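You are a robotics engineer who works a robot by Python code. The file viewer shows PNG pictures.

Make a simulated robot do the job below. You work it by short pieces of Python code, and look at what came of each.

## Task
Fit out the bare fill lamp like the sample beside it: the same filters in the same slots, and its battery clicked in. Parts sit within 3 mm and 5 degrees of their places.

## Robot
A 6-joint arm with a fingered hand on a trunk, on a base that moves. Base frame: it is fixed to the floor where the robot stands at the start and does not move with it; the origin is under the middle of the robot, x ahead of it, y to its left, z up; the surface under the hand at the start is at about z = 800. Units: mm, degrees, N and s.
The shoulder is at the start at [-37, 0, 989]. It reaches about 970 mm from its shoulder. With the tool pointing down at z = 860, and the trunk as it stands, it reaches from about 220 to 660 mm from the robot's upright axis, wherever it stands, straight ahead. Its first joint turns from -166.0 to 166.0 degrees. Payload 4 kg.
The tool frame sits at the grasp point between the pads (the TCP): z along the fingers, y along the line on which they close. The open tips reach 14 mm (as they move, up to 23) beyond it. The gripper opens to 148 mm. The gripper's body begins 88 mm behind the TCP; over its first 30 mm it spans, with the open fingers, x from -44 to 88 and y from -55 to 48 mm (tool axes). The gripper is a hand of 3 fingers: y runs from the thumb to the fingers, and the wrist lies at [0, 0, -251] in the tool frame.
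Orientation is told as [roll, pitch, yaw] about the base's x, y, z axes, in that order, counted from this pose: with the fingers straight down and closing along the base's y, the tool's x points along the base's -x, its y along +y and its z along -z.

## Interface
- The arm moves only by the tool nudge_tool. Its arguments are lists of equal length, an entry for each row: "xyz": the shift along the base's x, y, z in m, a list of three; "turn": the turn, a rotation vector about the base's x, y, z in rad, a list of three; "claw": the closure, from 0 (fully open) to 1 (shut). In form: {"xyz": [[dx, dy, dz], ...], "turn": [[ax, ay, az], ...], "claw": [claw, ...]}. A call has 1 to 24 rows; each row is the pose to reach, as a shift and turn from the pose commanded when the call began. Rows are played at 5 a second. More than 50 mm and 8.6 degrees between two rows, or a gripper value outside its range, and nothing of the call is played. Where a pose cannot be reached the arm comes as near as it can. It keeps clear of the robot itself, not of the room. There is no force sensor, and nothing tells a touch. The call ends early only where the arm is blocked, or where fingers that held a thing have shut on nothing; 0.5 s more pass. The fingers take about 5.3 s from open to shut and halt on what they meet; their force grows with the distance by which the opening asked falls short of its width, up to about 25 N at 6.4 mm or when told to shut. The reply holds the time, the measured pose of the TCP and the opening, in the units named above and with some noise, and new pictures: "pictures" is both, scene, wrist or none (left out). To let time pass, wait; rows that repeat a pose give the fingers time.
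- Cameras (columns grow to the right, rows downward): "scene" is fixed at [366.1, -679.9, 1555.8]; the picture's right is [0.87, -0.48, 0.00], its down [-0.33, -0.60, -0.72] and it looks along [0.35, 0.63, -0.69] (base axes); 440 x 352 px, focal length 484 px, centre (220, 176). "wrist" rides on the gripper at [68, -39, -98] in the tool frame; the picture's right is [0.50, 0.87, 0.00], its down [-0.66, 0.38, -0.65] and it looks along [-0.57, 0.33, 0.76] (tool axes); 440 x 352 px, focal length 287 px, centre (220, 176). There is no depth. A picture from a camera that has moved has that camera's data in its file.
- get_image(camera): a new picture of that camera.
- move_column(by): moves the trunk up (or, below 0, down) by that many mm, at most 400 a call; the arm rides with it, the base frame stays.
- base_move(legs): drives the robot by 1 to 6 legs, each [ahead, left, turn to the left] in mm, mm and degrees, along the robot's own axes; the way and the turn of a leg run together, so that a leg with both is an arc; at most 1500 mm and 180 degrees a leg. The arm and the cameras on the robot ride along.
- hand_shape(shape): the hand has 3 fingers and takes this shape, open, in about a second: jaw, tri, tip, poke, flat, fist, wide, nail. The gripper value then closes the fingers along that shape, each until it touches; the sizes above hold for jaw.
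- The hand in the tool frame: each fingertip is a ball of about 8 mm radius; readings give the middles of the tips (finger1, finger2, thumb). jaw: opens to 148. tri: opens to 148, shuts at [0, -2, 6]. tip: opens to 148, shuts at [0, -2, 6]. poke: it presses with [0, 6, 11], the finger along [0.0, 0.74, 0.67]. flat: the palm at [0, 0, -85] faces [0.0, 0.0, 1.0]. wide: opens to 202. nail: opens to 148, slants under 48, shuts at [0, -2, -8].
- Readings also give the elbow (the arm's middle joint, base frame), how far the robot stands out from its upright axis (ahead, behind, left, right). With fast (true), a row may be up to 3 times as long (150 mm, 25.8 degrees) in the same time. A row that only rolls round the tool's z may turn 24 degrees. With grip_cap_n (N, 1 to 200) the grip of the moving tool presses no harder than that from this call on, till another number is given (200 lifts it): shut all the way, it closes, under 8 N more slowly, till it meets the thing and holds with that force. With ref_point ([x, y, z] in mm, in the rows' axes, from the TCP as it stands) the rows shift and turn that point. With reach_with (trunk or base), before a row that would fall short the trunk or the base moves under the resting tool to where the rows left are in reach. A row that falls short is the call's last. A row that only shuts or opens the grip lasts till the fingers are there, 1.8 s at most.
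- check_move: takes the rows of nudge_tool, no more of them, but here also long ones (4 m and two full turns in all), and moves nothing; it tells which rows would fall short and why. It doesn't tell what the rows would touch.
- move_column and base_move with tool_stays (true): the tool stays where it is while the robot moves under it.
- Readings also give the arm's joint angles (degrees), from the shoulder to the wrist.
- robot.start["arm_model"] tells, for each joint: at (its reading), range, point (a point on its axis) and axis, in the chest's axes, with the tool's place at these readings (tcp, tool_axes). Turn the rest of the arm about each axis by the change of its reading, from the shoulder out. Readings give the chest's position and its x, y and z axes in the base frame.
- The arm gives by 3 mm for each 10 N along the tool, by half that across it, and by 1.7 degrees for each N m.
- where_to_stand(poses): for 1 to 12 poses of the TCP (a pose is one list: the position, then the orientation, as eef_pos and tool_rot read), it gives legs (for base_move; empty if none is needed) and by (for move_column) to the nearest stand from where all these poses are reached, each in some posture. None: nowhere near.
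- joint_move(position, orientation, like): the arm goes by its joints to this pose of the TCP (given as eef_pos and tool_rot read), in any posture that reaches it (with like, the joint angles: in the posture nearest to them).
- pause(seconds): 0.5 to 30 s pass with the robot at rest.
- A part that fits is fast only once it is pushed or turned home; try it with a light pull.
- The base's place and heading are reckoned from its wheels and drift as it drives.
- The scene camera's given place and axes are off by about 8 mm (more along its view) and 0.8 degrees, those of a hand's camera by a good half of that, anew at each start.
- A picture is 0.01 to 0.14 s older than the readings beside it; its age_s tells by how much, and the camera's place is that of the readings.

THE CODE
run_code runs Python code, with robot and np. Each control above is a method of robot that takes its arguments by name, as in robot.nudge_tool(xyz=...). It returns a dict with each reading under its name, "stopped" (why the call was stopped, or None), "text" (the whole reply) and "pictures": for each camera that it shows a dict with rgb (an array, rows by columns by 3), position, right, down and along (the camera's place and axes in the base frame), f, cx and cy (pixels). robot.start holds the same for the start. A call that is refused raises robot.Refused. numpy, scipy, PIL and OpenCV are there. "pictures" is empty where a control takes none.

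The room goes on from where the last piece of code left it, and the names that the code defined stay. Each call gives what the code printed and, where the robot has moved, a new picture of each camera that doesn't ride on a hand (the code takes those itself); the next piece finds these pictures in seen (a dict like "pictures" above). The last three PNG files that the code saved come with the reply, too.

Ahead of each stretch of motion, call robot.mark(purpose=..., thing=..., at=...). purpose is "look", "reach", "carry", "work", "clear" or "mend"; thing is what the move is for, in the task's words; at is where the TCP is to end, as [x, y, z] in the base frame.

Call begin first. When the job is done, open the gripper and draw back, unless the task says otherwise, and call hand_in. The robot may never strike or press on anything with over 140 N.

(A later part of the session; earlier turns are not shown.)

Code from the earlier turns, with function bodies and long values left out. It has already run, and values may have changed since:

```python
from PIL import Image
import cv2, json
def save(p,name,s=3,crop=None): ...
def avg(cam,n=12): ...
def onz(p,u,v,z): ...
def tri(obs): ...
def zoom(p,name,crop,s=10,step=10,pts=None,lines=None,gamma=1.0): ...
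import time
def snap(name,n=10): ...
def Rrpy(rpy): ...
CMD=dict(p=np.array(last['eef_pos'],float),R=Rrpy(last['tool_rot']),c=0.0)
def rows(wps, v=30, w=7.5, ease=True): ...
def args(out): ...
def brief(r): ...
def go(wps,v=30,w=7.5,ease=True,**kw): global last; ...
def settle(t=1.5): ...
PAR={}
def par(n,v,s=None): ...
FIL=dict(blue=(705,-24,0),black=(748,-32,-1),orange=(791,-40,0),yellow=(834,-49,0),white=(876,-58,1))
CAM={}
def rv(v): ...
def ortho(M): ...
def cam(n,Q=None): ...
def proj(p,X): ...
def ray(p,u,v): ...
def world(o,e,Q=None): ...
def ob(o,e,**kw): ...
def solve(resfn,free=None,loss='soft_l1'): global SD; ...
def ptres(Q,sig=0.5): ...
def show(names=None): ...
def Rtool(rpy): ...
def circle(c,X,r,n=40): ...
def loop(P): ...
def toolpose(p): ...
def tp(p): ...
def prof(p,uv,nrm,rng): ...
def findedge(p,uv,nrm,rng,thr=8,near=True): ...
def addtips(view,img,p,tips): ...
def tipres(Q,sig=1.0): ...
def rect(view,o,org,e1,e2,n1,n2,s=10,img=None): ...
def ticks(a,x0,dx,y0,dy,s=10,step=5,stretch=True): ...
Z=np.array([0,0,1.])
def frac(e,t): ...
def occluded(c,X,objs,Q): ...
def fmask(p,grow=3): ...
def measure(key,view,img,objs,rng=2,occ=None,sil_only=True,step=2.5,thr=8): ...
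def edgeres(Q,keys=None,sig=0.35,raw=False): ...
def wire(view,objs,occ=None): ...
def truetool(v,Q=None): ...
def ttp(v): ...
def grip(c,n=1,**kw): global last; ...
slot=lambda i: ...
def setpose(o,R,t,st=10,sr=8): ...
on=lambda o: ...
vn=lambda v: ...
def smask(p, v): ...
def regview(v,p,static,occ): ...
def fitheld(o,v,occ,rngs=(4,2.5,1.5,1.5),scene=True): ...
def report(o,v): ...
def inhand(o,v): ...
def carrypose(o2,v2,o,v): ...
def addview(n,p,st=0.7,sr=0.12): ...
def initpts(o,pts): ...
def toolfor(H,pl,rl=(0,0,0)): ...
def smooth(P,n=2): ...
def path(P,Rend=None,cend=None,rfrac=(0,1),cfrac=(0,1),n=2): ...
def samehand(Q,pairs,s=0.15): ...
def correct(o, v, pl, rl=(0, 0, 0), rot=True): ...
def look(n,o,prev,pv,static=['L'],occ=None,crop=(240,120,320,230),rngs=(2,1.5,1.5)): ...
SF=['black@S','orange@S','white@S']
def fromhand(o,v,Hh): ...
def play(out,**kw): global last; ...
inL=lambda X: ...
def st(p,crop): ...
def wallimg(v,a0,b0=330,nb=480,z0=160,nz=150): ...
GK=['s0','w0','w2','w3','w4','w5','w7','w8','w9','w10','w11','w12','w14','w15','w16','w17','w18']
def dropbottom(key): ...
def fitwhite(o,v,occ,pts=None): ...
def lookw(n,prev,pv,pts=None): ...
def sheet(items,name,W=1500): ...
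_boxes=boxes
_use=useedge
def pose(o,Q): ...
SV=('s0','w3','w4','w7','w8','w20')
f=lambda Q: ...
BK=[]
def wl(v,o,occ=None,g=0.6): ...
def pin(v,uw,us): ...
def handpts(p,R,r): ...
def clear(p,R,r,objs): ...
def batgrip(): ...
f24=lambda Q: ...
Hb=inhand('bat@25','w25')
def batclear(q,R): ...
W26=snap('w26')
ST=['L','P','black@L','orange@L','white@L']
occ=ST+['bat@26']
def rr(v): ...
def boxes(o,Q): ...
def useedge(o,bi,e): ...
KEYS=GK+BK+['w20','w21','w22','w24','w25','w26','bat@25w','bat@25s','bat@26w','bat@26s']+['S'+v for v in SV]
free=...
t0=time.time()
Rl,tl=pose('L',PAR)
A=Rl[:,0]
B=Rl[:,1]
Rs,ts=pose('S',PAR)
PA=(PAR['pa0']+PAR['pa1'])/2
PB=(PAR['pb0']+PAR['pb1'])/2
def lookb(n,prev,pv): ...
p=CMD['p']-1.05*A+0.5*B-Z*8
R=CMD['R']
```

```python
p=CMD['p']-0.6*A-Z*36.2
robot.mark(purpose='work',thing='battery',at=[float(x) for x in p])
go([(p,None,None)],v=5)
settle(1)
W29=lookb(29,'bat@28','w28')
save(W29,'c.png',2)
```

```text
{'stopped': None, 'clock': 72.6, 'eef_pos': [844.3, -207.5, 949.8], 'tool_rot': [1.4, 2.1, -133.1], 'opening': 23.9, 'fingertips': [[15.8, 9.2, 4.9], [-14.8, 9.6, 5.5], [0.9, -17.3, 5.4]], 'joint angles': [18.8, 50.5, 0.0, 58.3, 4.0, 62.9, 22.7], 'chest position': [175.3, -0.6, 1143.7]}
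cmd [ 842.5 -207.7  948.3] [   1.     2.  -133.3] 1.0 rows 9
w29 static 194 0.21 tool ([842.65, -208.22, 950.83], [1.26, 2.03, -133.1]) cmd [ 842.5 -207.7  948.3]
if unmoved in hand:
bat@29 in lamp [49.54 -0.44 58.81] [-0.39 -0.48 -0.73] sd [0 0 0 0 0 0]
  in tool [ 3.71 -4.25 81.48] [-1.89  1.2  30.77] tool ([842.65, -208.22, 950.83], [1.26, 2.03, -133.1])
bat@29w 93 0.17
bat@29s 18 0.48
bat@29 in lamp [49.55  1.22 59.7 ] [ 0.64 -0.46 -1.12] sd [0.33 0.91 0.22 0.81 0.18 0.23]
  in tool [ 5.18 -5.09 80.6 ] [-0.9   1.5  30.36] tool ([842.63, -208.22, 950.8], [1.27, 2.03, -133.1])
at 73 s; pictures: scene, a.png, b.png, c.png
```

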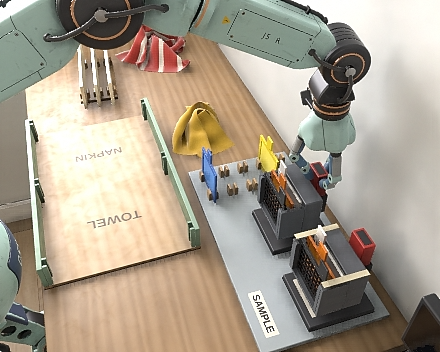

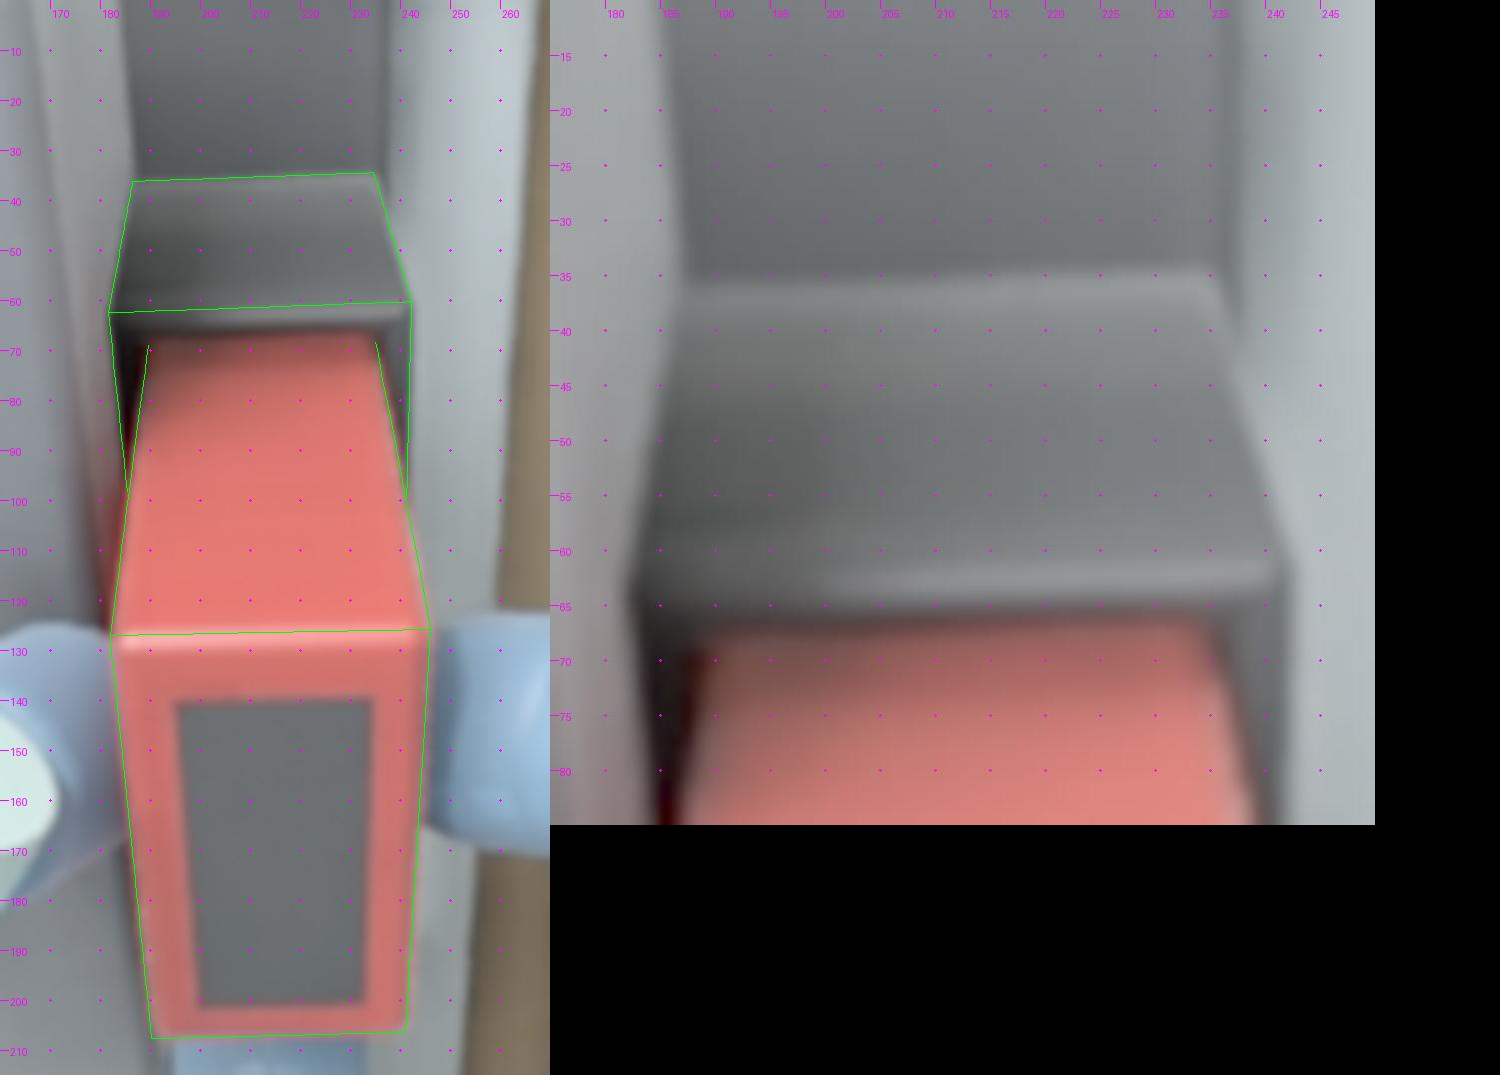

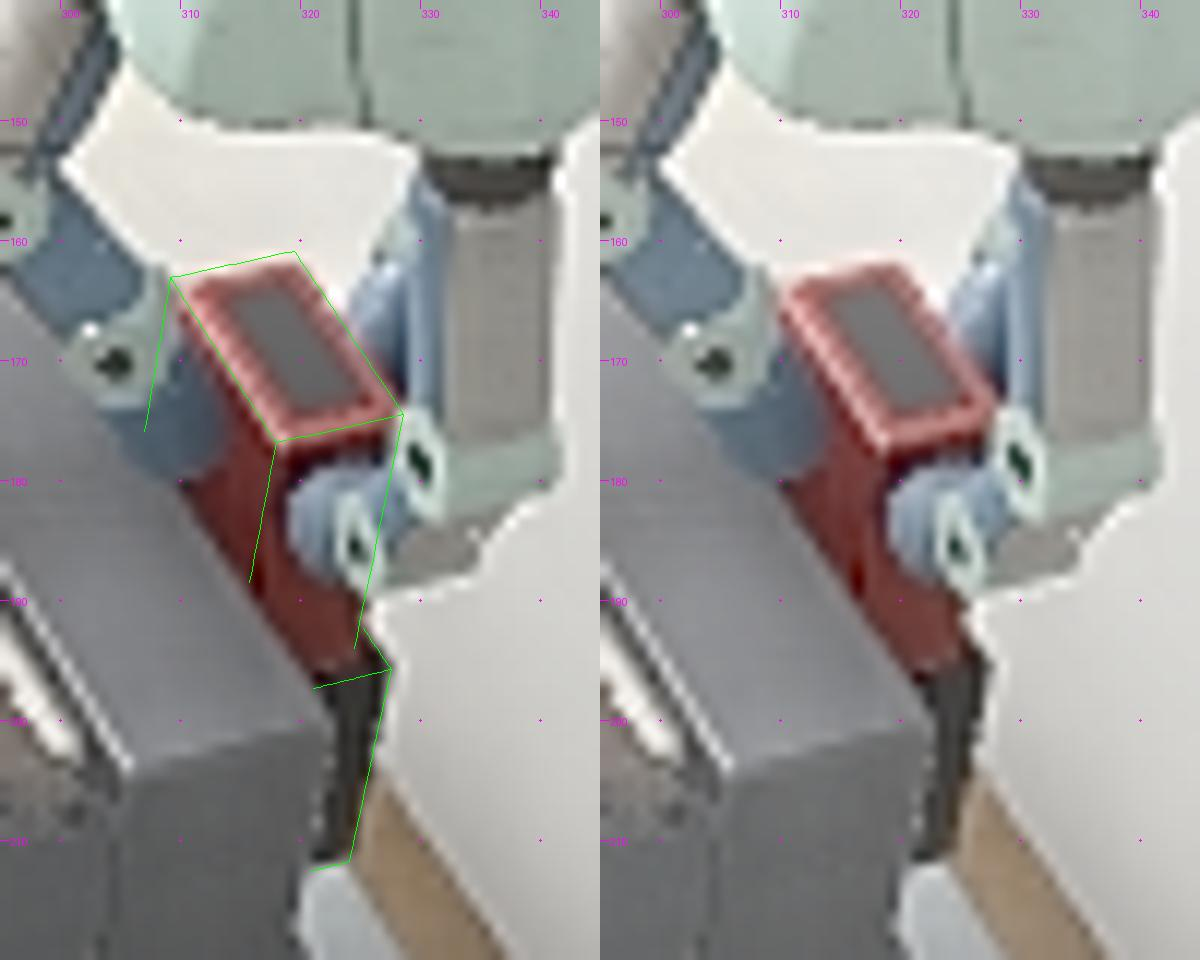

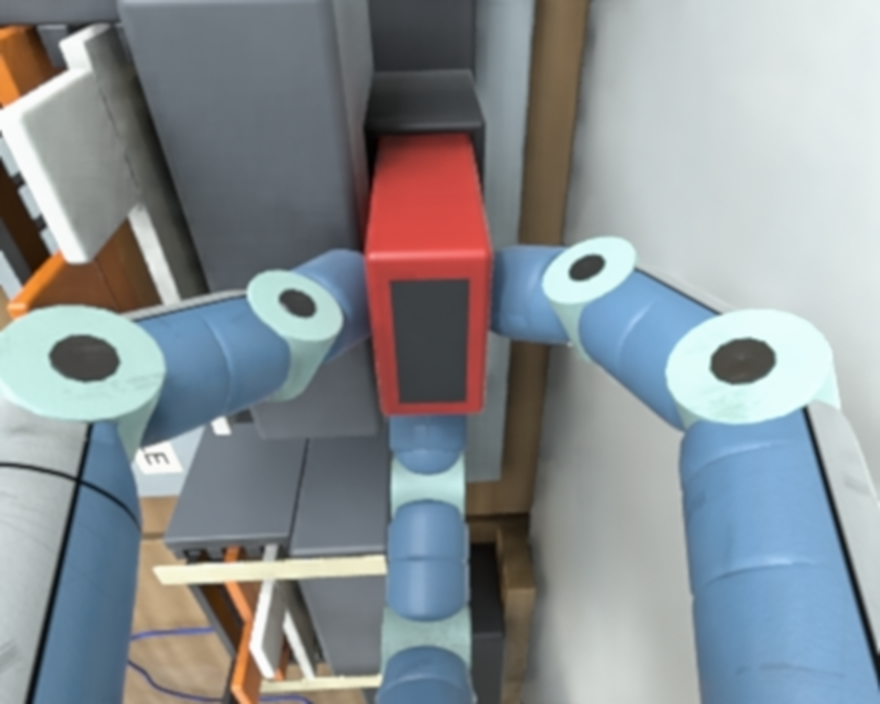

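```python
def labelz(img,o):
    # height of the battery top from the centroid of its dark label in the scene picture
    R,t=pose(o,PAR);c=cam('s0');u0=proj(c,t+R@[PA,PB,145]).round().astype(int)
    a=img['rgb'][u0[1]-14:u0[1]+15,u0[0]-14:u0[0]+15].astype(np.float32)
    a=cv2.resize(a,None,fx=8,fy=8,interpolation=cv2.INTER_CUBIC);red=(a[...,0]-a[...,1])/(a[...,0]+a[...,1]+1)
    n,lab=cv2.connectedComponents(((red<0.15)&(a.mean(2)<110)).astype(np.uint8));m=lab==lab[116,116]
    ys,xs=np.nonzero(m);uv=np.array([(xs.mean()+.5)/8+u0[0]-14,(ys.mean()+.5)/8+u0[1]-14])
    d=R.T@ray(c,*uv);o_=R.T@(c['position']-t);X=o_+d*(PB-o_[1])/d[1]
    return np.round(X,2).tolist(),round(m.sum()/64,1)
print('sample',labelz(W29['scene'],'S'),'mine',labelz(W29['scene'],'L'))
p=CMD['p']-Z*6;R=CMD['R']
robot.mark(purpose='work',thing='battery',at=[float(x) for x in p+Z*4])
play([(p+Z*dz,R,1.0) for dz in(4,2,0)])
settle(1)
W30=lookb(30,'bat@28','w28')
print('sample',labelz(W30['scene'],'S'),'mine',labelz(W30['scene'],'L'))
```

```text
sample ([50.04, -0.32, 144.11], np.float64(77.1)) mine ([49.79, -0.32, 146.96], np.float64(50.4))
{'stopped': None, 'clock': 73.7, 'eef_pos': [842.8, -207.2, 946.2], 'tool_rot': [1.4, 2.1, -133.1], 'opening': 24.9, 'fingertips': [[15.8, 9.2, 4.9], [-14.7, 8.6, 4.3], [0.9, -17.3, 5.4]], 'joint angles': [18.8, 50.7, 0.0, 58.6, 4.0, 62.4, 22.7], 'chest position': [174.5, 0.3, 1143.6]}
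cmd [ 842.5 -207.7  942.3]
w30 static 199 0.21 tool ([842.37, -207.81, 947.49], [1.32, 1.99, -133.07]) cmd [ 842.5 -207.7  942.3]
if unmoved in hand:
bat@30 in lamp [49.23 -0.19 55.46] [-0.45 -0.51 -0.71] sd [0 0 0 0 0 0]
  in tool [ 3.71 -4.25 81.48] [-1.89  1.2  30.77] tool ([842.37, -207.81, 947.49], [1.32, 1.99, -133.07])
bat@30w 91 0.16
bat@30s 17 0.41
bat@30 in lamp [49.73  1.05 56.46] [ 0.29 -0.85 -1.22] sd [0.35 0.94 0.22 0.83 0.18 0.22]
  in tool [ 5.09 -4.45 80.48] [-1.08  1.08 30.25] tool ([842.35, -207.82, 947.45], [1.33, 1.99, -133.07])
sample ([49.88, -0.32, 144.19], np.float64(76.8)) mine ([49.04, -0.32, 143.8], np.float64(51.6))
at 74 s; pictures: scene, a.png, b.png
```

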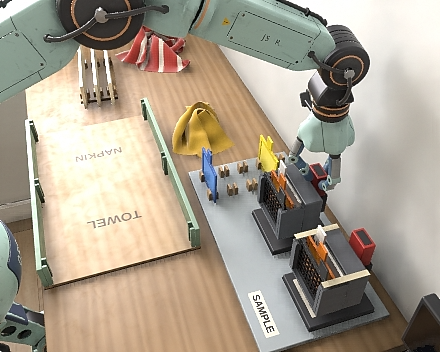

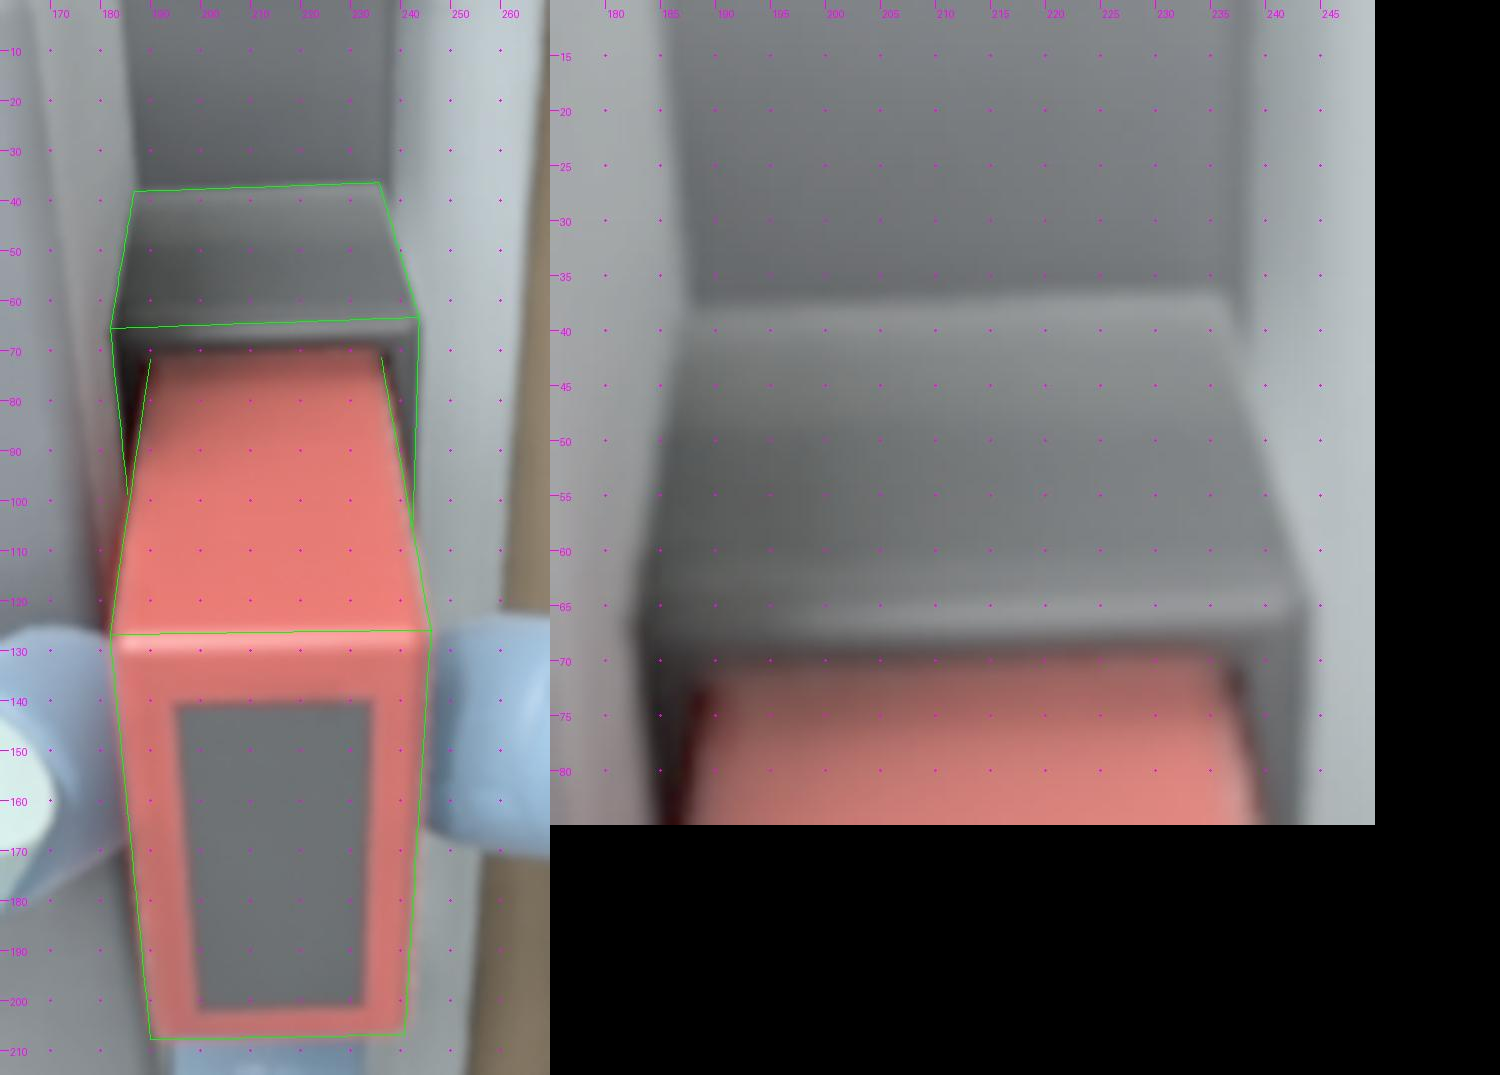

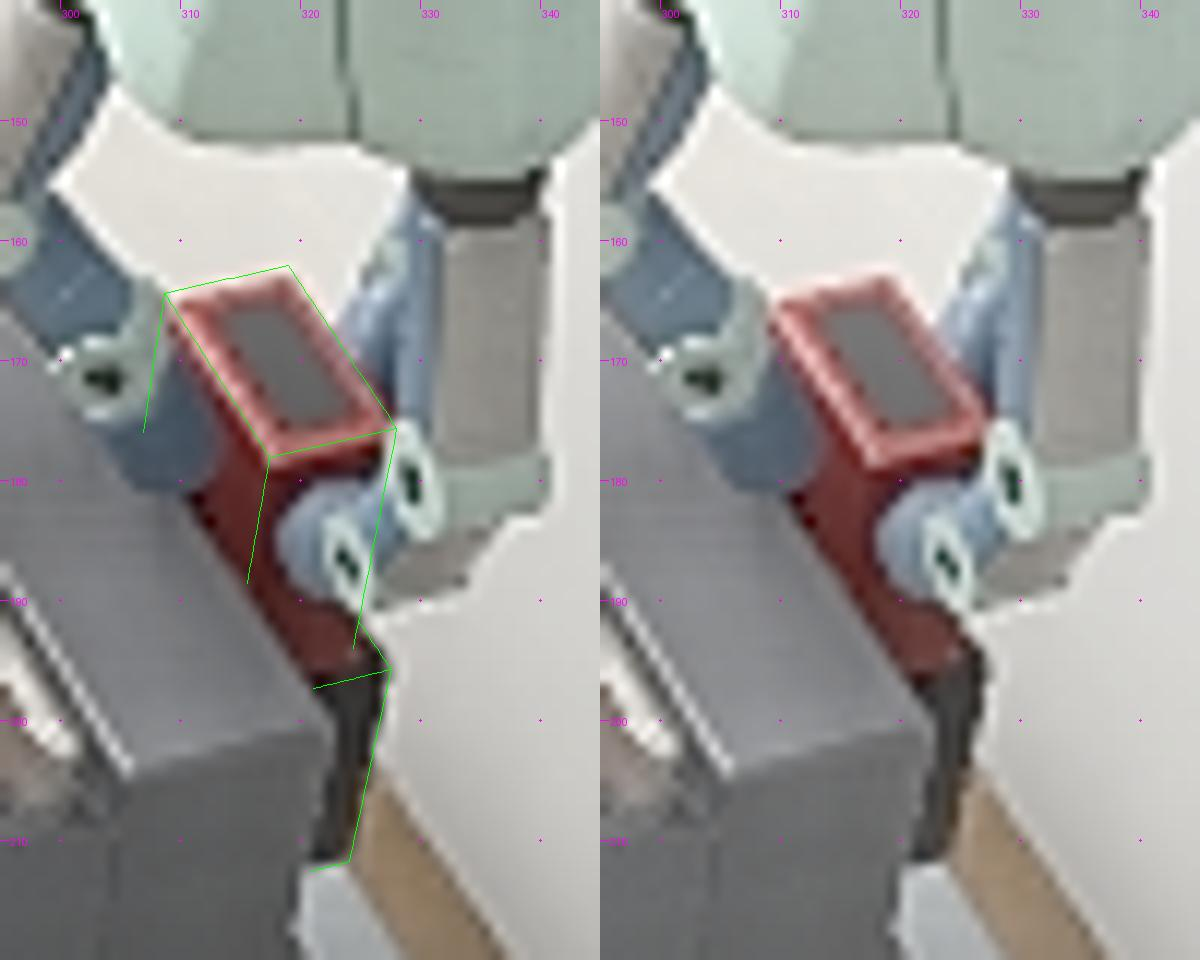

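```python
p=CMD['p']+Z*8;R=CMD['R']
robot.mark(purpose='work',thing='battery',at=[float(x) for x in p-Z*2])
play([(p-Z*dz,R,1.0) for dz in(5,2.2,0)])
settle(1)
W31=lookb(31,'bat@28','w28')
print('sample',labelz(W31['scene'],'S'),'mine',labelz(W31['scene'],'L'))
d=np.abs(W31['scene']['rgb'].astype(int)-W30['scene']['rgb']).max(2)
zoom(np.stack([np.clip(d*6,0,255).astype(np.uint8)]*3,-1),'c.png',(230,100,400,300),4)
```

```text
{'stopped': None, 'clock': 74.8, 'eef_pos': [842.9, -207.4, 947.1], 'tool_rot': [1.2, 1.9, -133.0], 'opening': 24.3, 'fingertips': [[15.8, 9.2, 4.9], [-15.6, 9.0, 4.9], [0.2, -18.1, 5.1]], 'joint angles': [18.7, 50.4, 0.0, 58.8, 3.8, 62.5, 22.7], 'chest position': [176.0, -0.5, 1142.9]}
cmd [ 842.5 -207.7  950.3]
w31 static 193 0.2 tool ([842.47, -207.85, 948.13], [1.25, 1.84, -133.02]) cmd [ 842.5 -207.7  950.3]
if unmoved in hand:
bat@31 in lamp [49.12 -0.34 56.09] [-0.55 -0.37 -0.64] sd [0 0 0 0 0 0]
  in tool [ 3.71 -4.25 81.48] [-1.89  1.2  30.77] tool ([842.47, -207.85, 948.13], [1.25, 1.84, -133.02])
bat@31w 86 0.16
bat@31s 17 0.63
bat@31 in lamp [49.64  1.27 56.38] [ 0.53 -0.83 -1.22] sd [0.4  1.04 0.23 0.92 0.21 0.24]
  in tool [ 5.39 -4.64 81.19] [-0.72  1.05 30.18] tool ([842.44, -207.86, 948.09], [1.26, 1.84, -133.02])
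sample ([49.9, -0.32, 144.17], np.float64(76.6)) mine ([49.01, -0.32, 143.8], np.float64(52.2))
at 75 s; pictures: scene, a.png, b.png, c.png
```

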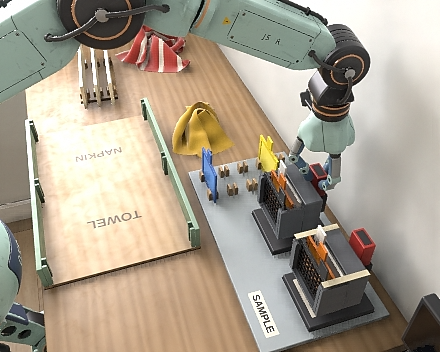

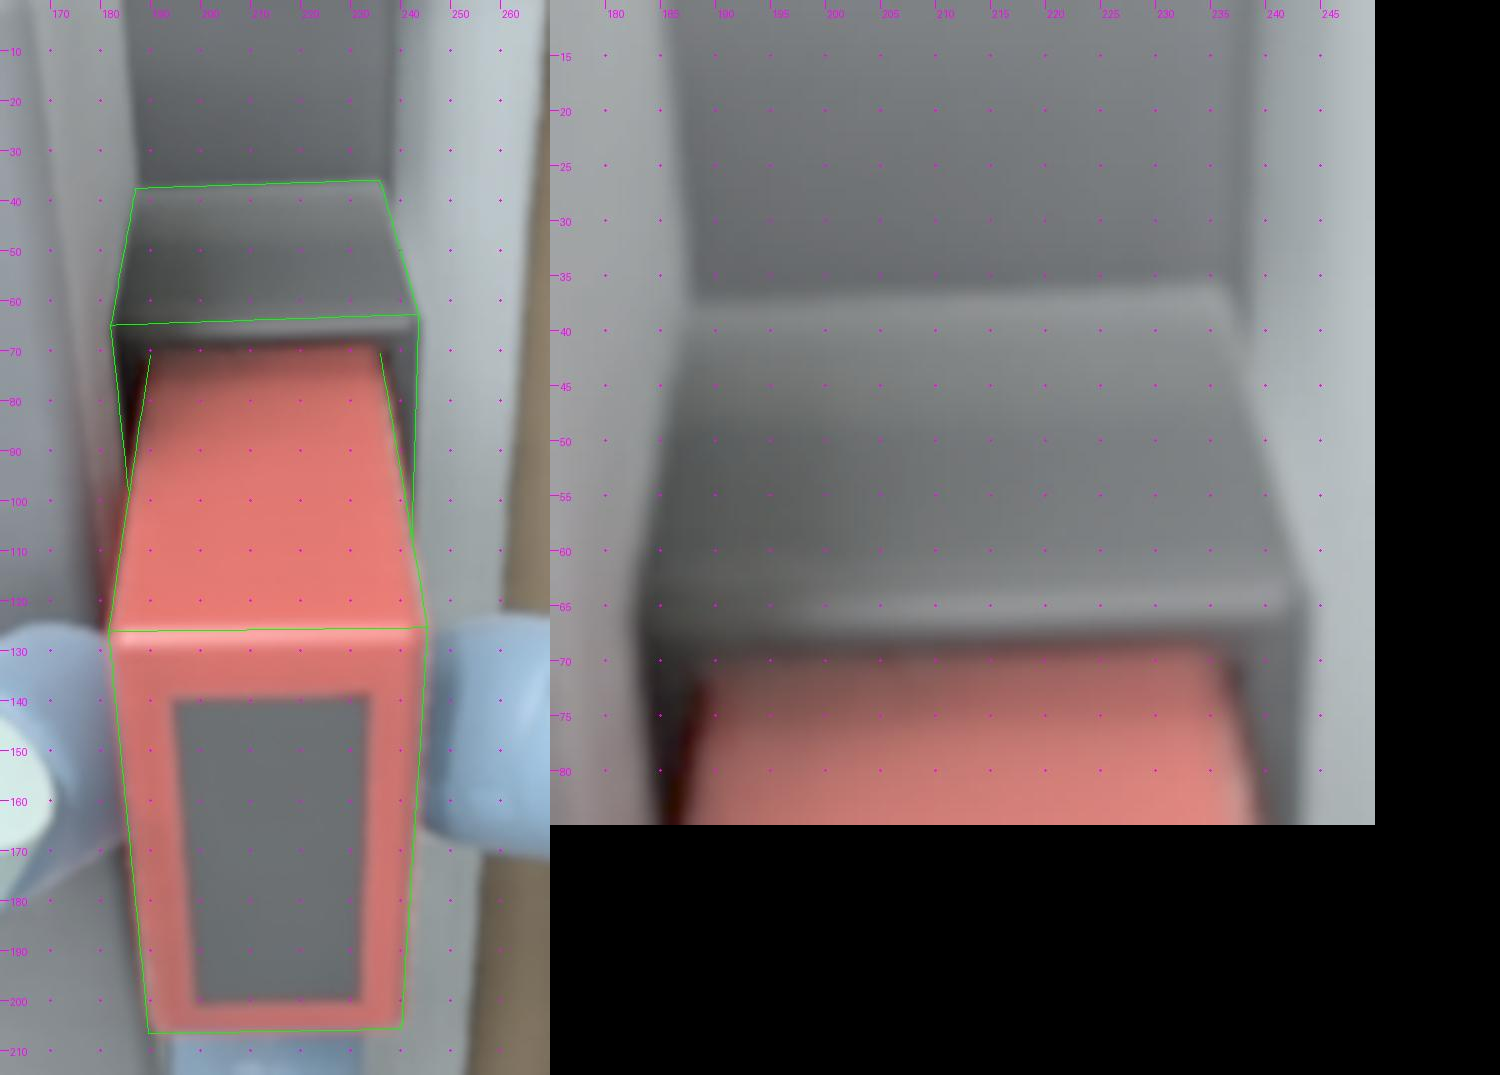

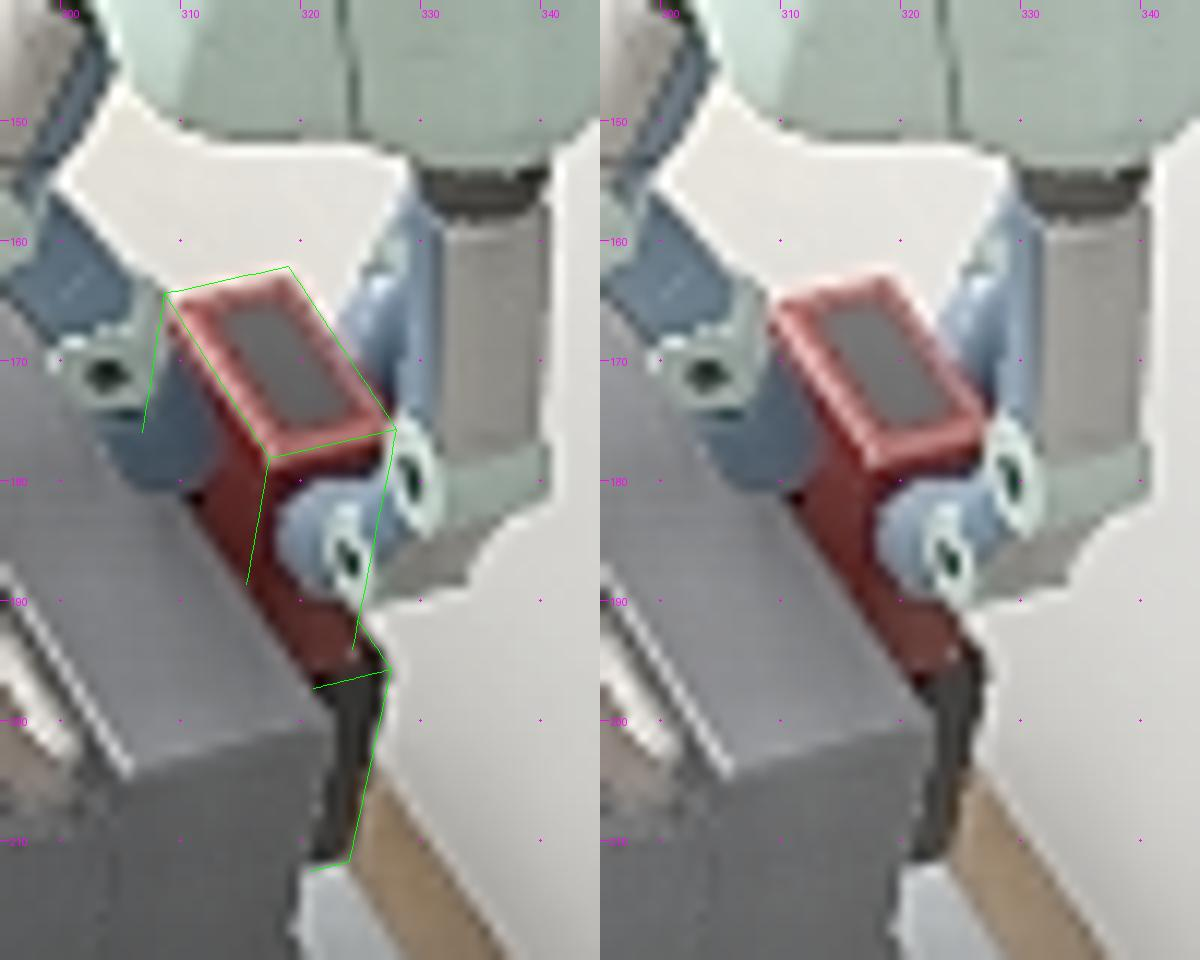

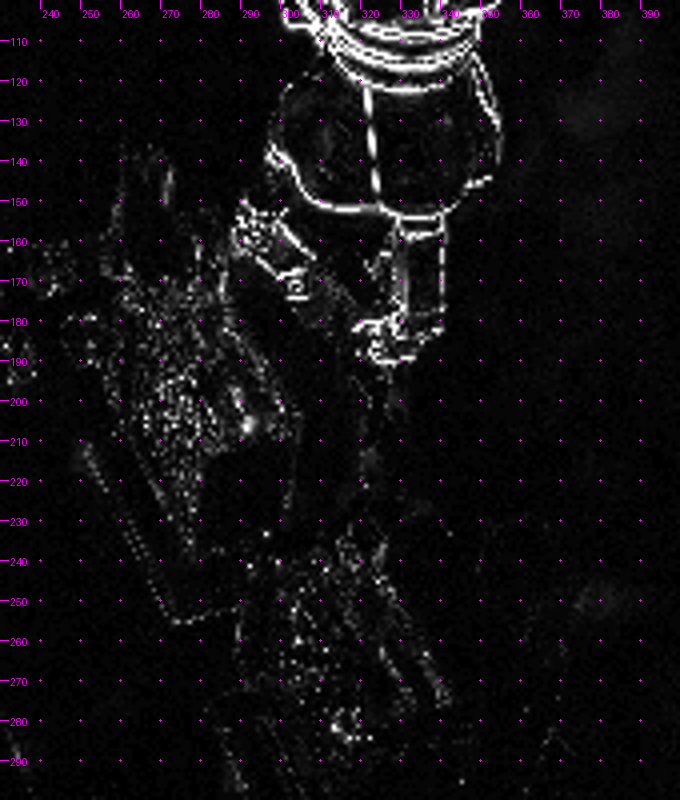

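```python
p=CMD['p']+Z*2;R=CMD['R']
play([(p,R,1.0)])
settle(1)
W32=snap('w32',16);addview('w32',W32);regview('w32',W32,['L','P'],ST+['bat@31','S'])
print('sample',labelz(W32['scene'],'S'),'mine',labelz(W32['scene'],'L'))
d=np.abs(W32['scene']['rgb'].astype(int)-W31['scene']['rgb']).max(2)
zoom(np.stack([np.clip(d*6,0,255).astype(np.uint8)]*3,-1),'c.png',(230,100,400,300),4)
```

```text
{'stopped': None, 'clock': 75.5, 'eef_pos': [844.4, -205.7, 947.7], 'tool_rot': [1.2, 1.9, -133.0], 'opening': 24.2, 'fingertips': [[15.8, 9.2, 4.9], [-15.6, 9.0, 4.9], [0.2, -18.1, 5.1]], 'joint angles': [18.7, 50.4, 0.0, 58.7, 3.8, 62.7, 22.8], 'chest position': [176.4, -0.6, 1142.9]}
cmd [ 842.5 -207.7  952.3]
w32 static 196 0.21 tool ([843.04, -207.79, 948.81], [1.17, 1.77, -133.04]) cmd [ 842.5 -207.7  952.3]
sample ([49.81, -0.32, 144.35], np.float64(76.4)) mine ([49.05, -0.32, 144.58], np.float64(51.0))
at 75 s; pictures: scene, c.png
```

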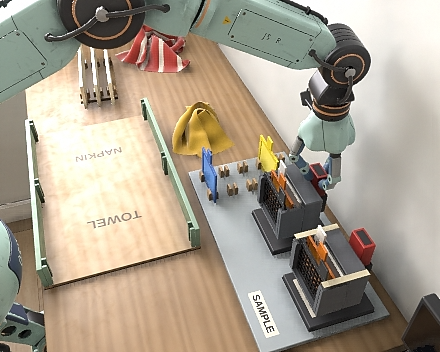

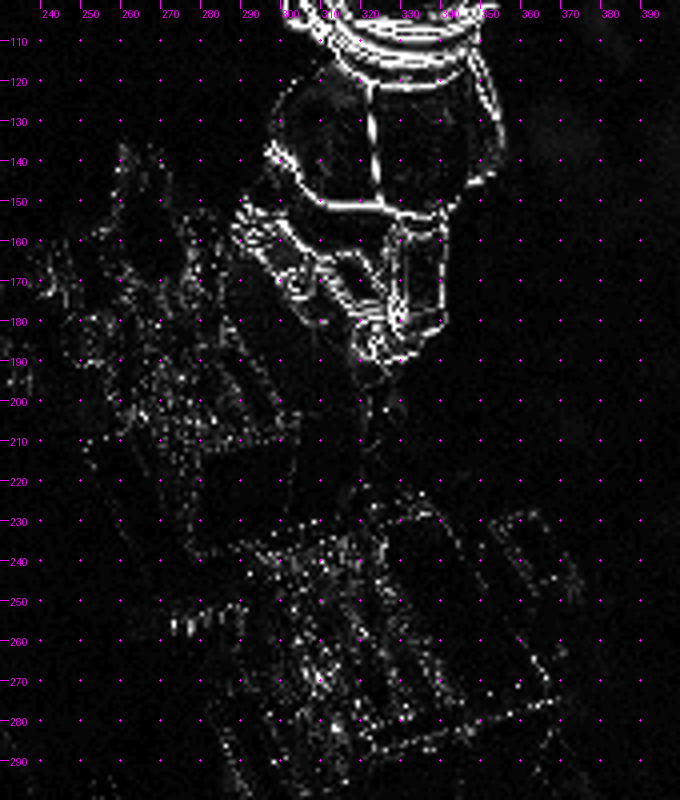

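```python
p=CMD['p']+Z*1.5;R=CMD['R']
play([(p,R,1.0)])
settle(1)
W33=snap('w33',16);addview('w33',W33);regview('w33',W33,['L','P'],ST+['bat@31','S'])
print('sample',labelz(W33['scene'],'S'),'mine',labelz(W33['scene'],'L'))
d=np.abs(W33['scene']['rgb'].astype(int)-W32['scene']['rgb']).max(2)
zoom(np.stack([np.clip(d*6,0,255).astype(np.uint8)]*3,-1),'c.png',(230,100,400,300),4)
```

```text
{'stopped': None, 'clock': 76.2, 'eef_pos': [842.8, -208.4, 949.7], 'tool_rot': [1.2, 1.9, -133.0], 'opening': 23.2, 'fingertips': [[15.8, 9.2, 4.9], [-15.6, 9.0, 4.9], [0.2, -18.1, 5.1]], 'joint angles': [18.7, 50.2, 0.0, 58.7, 3.8, 62.8, 22.8], 'chest position': [176.5, -0.6, 1143.0]}
cmd [ 842.5 -207.7  953.8]
w33 static 197 0.23 tool ([842.59, -208.03, 950.78], [1.17, 1.8, -133.02]) cmd [ 842.5 -207.7  953.8]
sample ([49.81, -0.32, 144.06], np.float64(76.7)) mine ([48.96, -0.32, 145.8], np.float64(51.6))
at 76 s; pictures: scene, c.png
```

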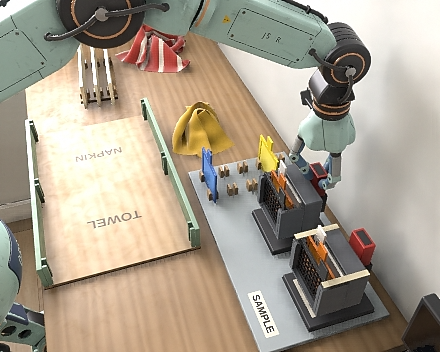

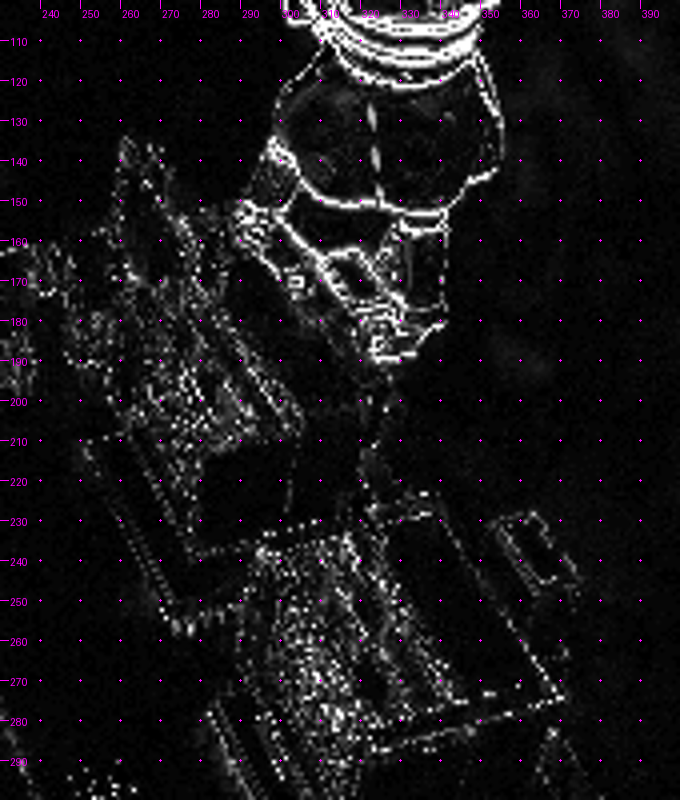

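```python
p=CMD['p']+Z*12
robot.mark(purpose='work',thing='battery',at=[float(x) for x in p])
go([(p,None,None)],v=5)
settle(1)
def gauge(n):
    v=f'w{n}';p=snap(v,16);addview(v,p);carrypose('bat@g',v,'bat@28','w28');regview(v,p,['L','P'],ST+['bat@g','S'])
    try: print('sample',labelz(p['scene'],'S'),'mine',labelz(p['scene'],'L'))
    except Exception as e: print(e)
    a=p['rgb'][120:230,180:250].astype(float);m=((a[...,0]-a[...,1])<25)&(a.mean(2)<110)&(np.abs(a[...,2]-a[...,0])<20)
    k,lab=cv2.connectedComponents(m.astype(np.uint8));ys,xs=np.nonzero(lab==lab[50,35]);print('label in hand',xs.mean()+180,ys.mean()+120,len(xs),'lag',np.array(ttp(v)[0])-CMD['p'])
    return p
W34=gauge(34);save(W34,'w.png',2)
```

```text
{'stopped': None, 'clock': 77.5, 'eef_pos': [843.5, -208.1, 961.8], 'tool_rot': [1.2, 1.9, -133.1], 'opening': 22.7, 'fingertips': [[15.8, 9.2, 4.9], [-15.6, 9.0, 4.9], [0.2, -18.1, 5.1]], 'joint angles': [18.7, 49.5, 0.0, 58.1, 3.7, 64.1, 22.9], 'chest position': [176.4, -0.7, 1143.0]}
cmd [ 842.5 -207.7  965.8] [   1.     2.  -133.3] 1.0 rows 4
w34 static 180 0.29 tool ([843.22, -207.51, 962.42], [1.13, 1.83, -133.11]) cmd [ 842.5 -207.7  965.8]
sample ([49.56, -0.32, 144.21], np.float64(77.5)) mine ([51.84, -0.32, 143.6], np.float64(518.9))
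label in hand 214.01753531417438 167.176814417925 2053 lag [ 0.7  0.2 -3.4]
at 77 s; pictures: scene, w.png
```

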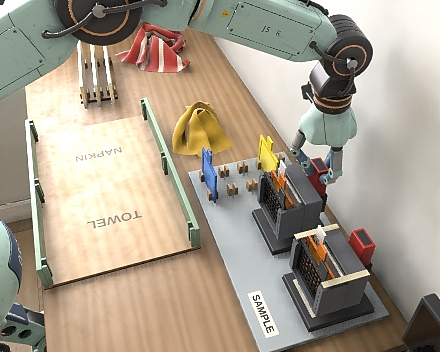

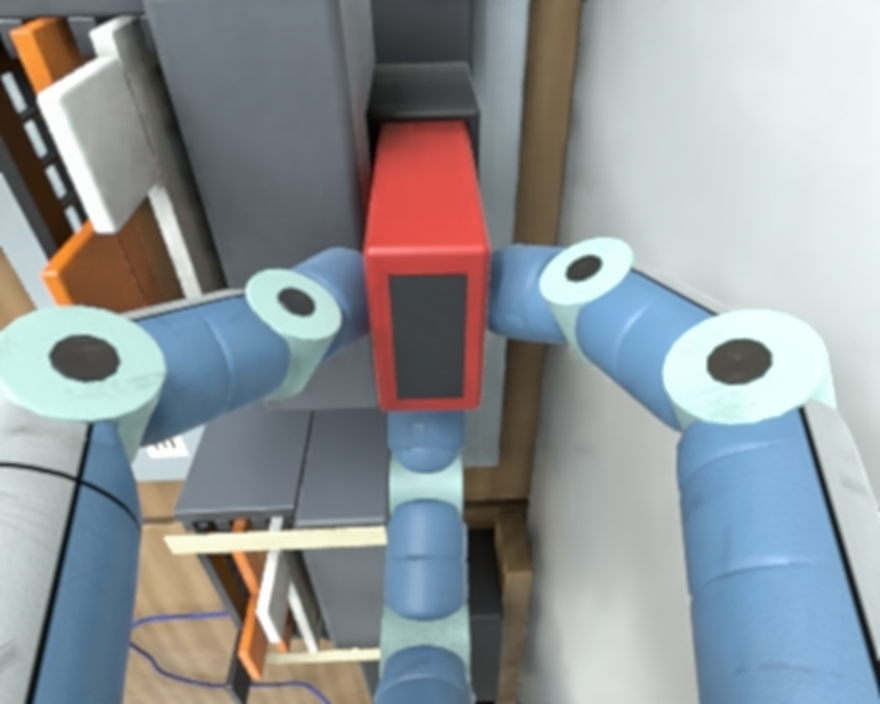

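```python
p=CMD['p']+Z*27.5
robot.mark(purpose='work',thing='battery',at=[float(x) for x in p])
go([(p,None,None)],v=7,grip_cap_n=200)
settle(1)
W35=lookb(35,'bat@28','w28');print(np.array(ttp('w35')[0])-CMD['p'])
```

```text
{'stopped': None, 'clock': 79.0, 'eef_pos': [844.7, -206.8, 991.6], 'tool_rot': [1.2, 1.9, -133.1], 'opening': 23.2, 'fingertips': [[15.8, 9.2, 4.9], [-15.2, 9.0, 4.1], [0.2, -18.1, 5.1]], 'joint angles': [18.8, 47.7, 0.0, 56.4, 3.7, 67.6, 23.0], 'chest position': [175.8, -0.5, 1142.9]}
cmd [ 842.5 -207.7  993.3] [   1.     2.  -133.3] 1.0 rows 5
w35 static 164 0.16 tool ([842.59, -207.67, 992.13], [1.17, 1.97, -132.94]) cmd [ 842.5 -207.7  993.3]
if unmoved in hand:
bat@35 in lamp [ 49.21   0.09 100.11] [-0.39 -0.38 -0.56] sd [0 0 0 0 0 0]
  in tool [ 3.71 -4.25 81.48] [-1.89  1.2  30.77] tool ([842.59, -207.67, 992.13], [1.17, 1.97, -132.94])
bat@35w 135 0.2
bat@35s 38 0.27
bat@35 in lamp [49.08  1.11 99.98] [ 0.5  -0.34 -1.18] sd [0.17 0.14 0.22 0.17 0.14 0.24]
  in tool [ 4.61 -4.96 81.57] [-1.1   1.41 30.13] tool ([842.62, -207.89, 992.07], [1.1, 2.01, -132.93])
[ 0.1 -0.1 -1.3]
at 79 s; pictures: scene, a.png, b.png
```

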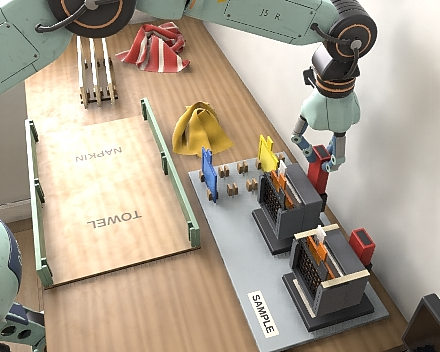

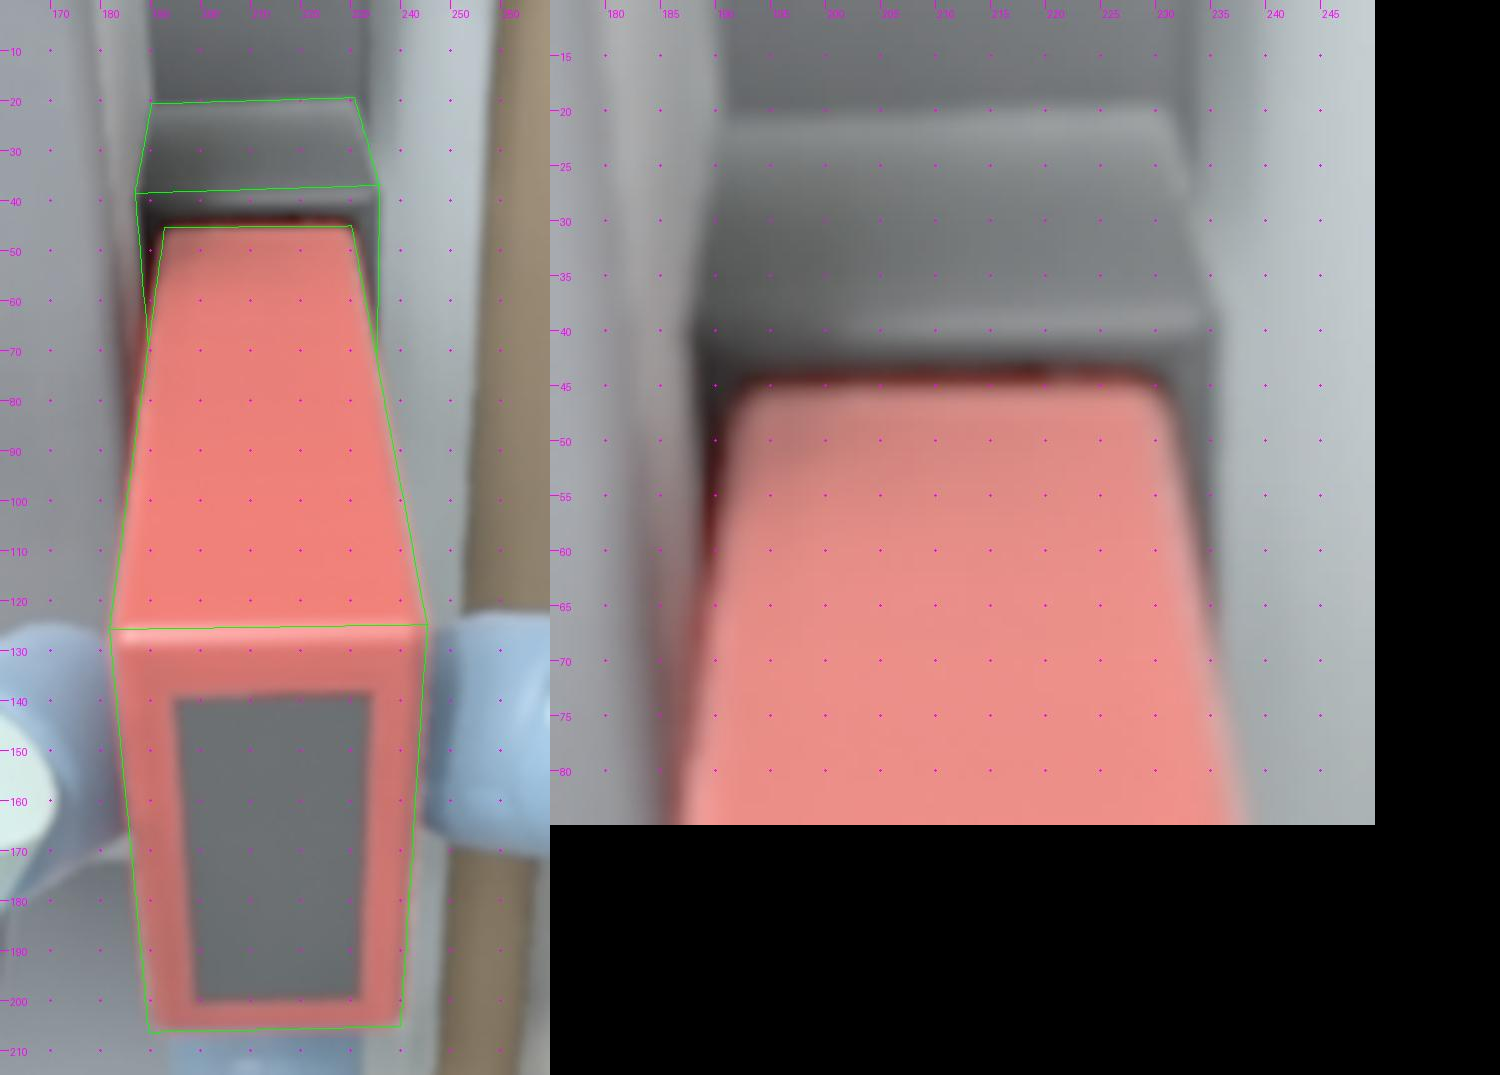

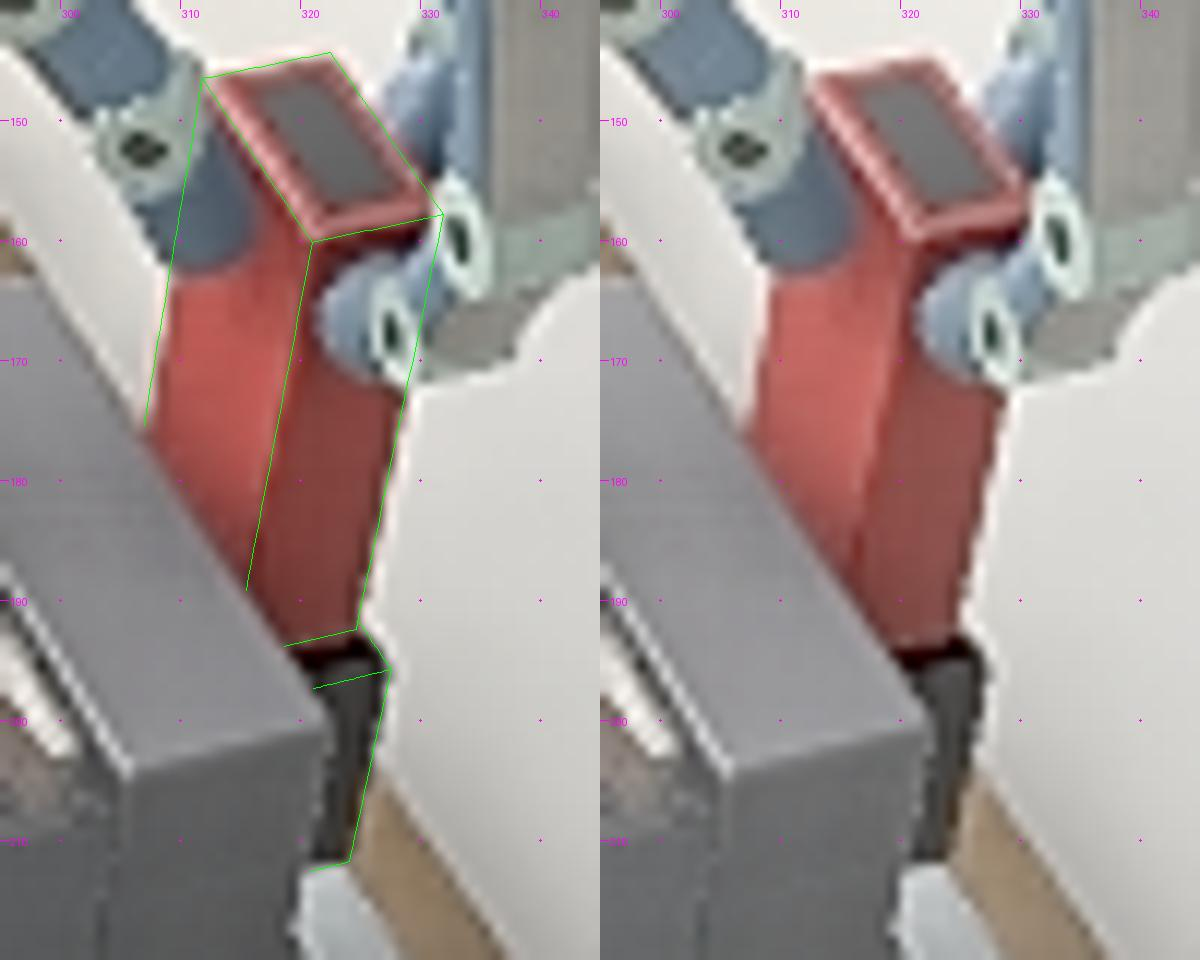

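```python
p=CMD['p']+0.3*A-0.6*B-Z*12;R=CMD['R']
robot.mark(purpose='work',thing='battery',at=[float(p[0]),float(p[1]),947.])
play([(p+Z*dz,R,1.0) for dz in(10.5,8,5.5,3,0)])
settle(1)
W36=lookb(36,'bat@35','w35');print(np.array(ttp('w36')[0])-CMD['p'])
```

```text
{'stopped': None, 'clock': 80.5, 'eef_pos': [842.9, -209.1, 981.6], 'tool_rot': [1.2, 1.9, -133.1], 'opening': 23.5, 'fingertips': [[15.8, 9.2, 4.9], [-15.2, 9.0, 4.1], [0.1, -17.1, 4.9]], 'joint angles': [18.9, 48.6, 0.0, 56.7, 3.7, 66.5, 22.9], 'chest position': [175.8, -0.5, 1142.9]}
cmd [ 842.7 -208.4  981.3]
w36 static 177 0.19 tool ([843.33, -208.9, 981.35], [1.08, 1.92, -132.95]) cmd [ 842.7 -208.4  981.3]
if unmoved in hand:
bat@36 in lamp [49.89  0.16 89.25] [ 0.43 -0.28 -1.2 ] sd [0 0 0 0 0 0]
  in tool [ 4.61 -4.96 81.57] [-1.1   1.41 30.13] tool ([843.33, -208.9, 981.35], [1.08, 1.92, -132.95])
bat@36w 118 0.24
bat@36s 32 0.2
bat@36 in lamp [49.77 -0.02 89.05] [ 0.59 -0.15 -1.02] sd [0.23 0.55 0.21 0.54 0.14 0.25]
  in tool [ 4.49 -5.01 81.64] [-1.03  1.56 30.3 ] tool ([843.28, -209.09, 981.21], [1.05, 1.96, -132.95])
[ 0.6 -0.7 -0.1]
at 80 s; pictures: scene, a.png, b.png
```

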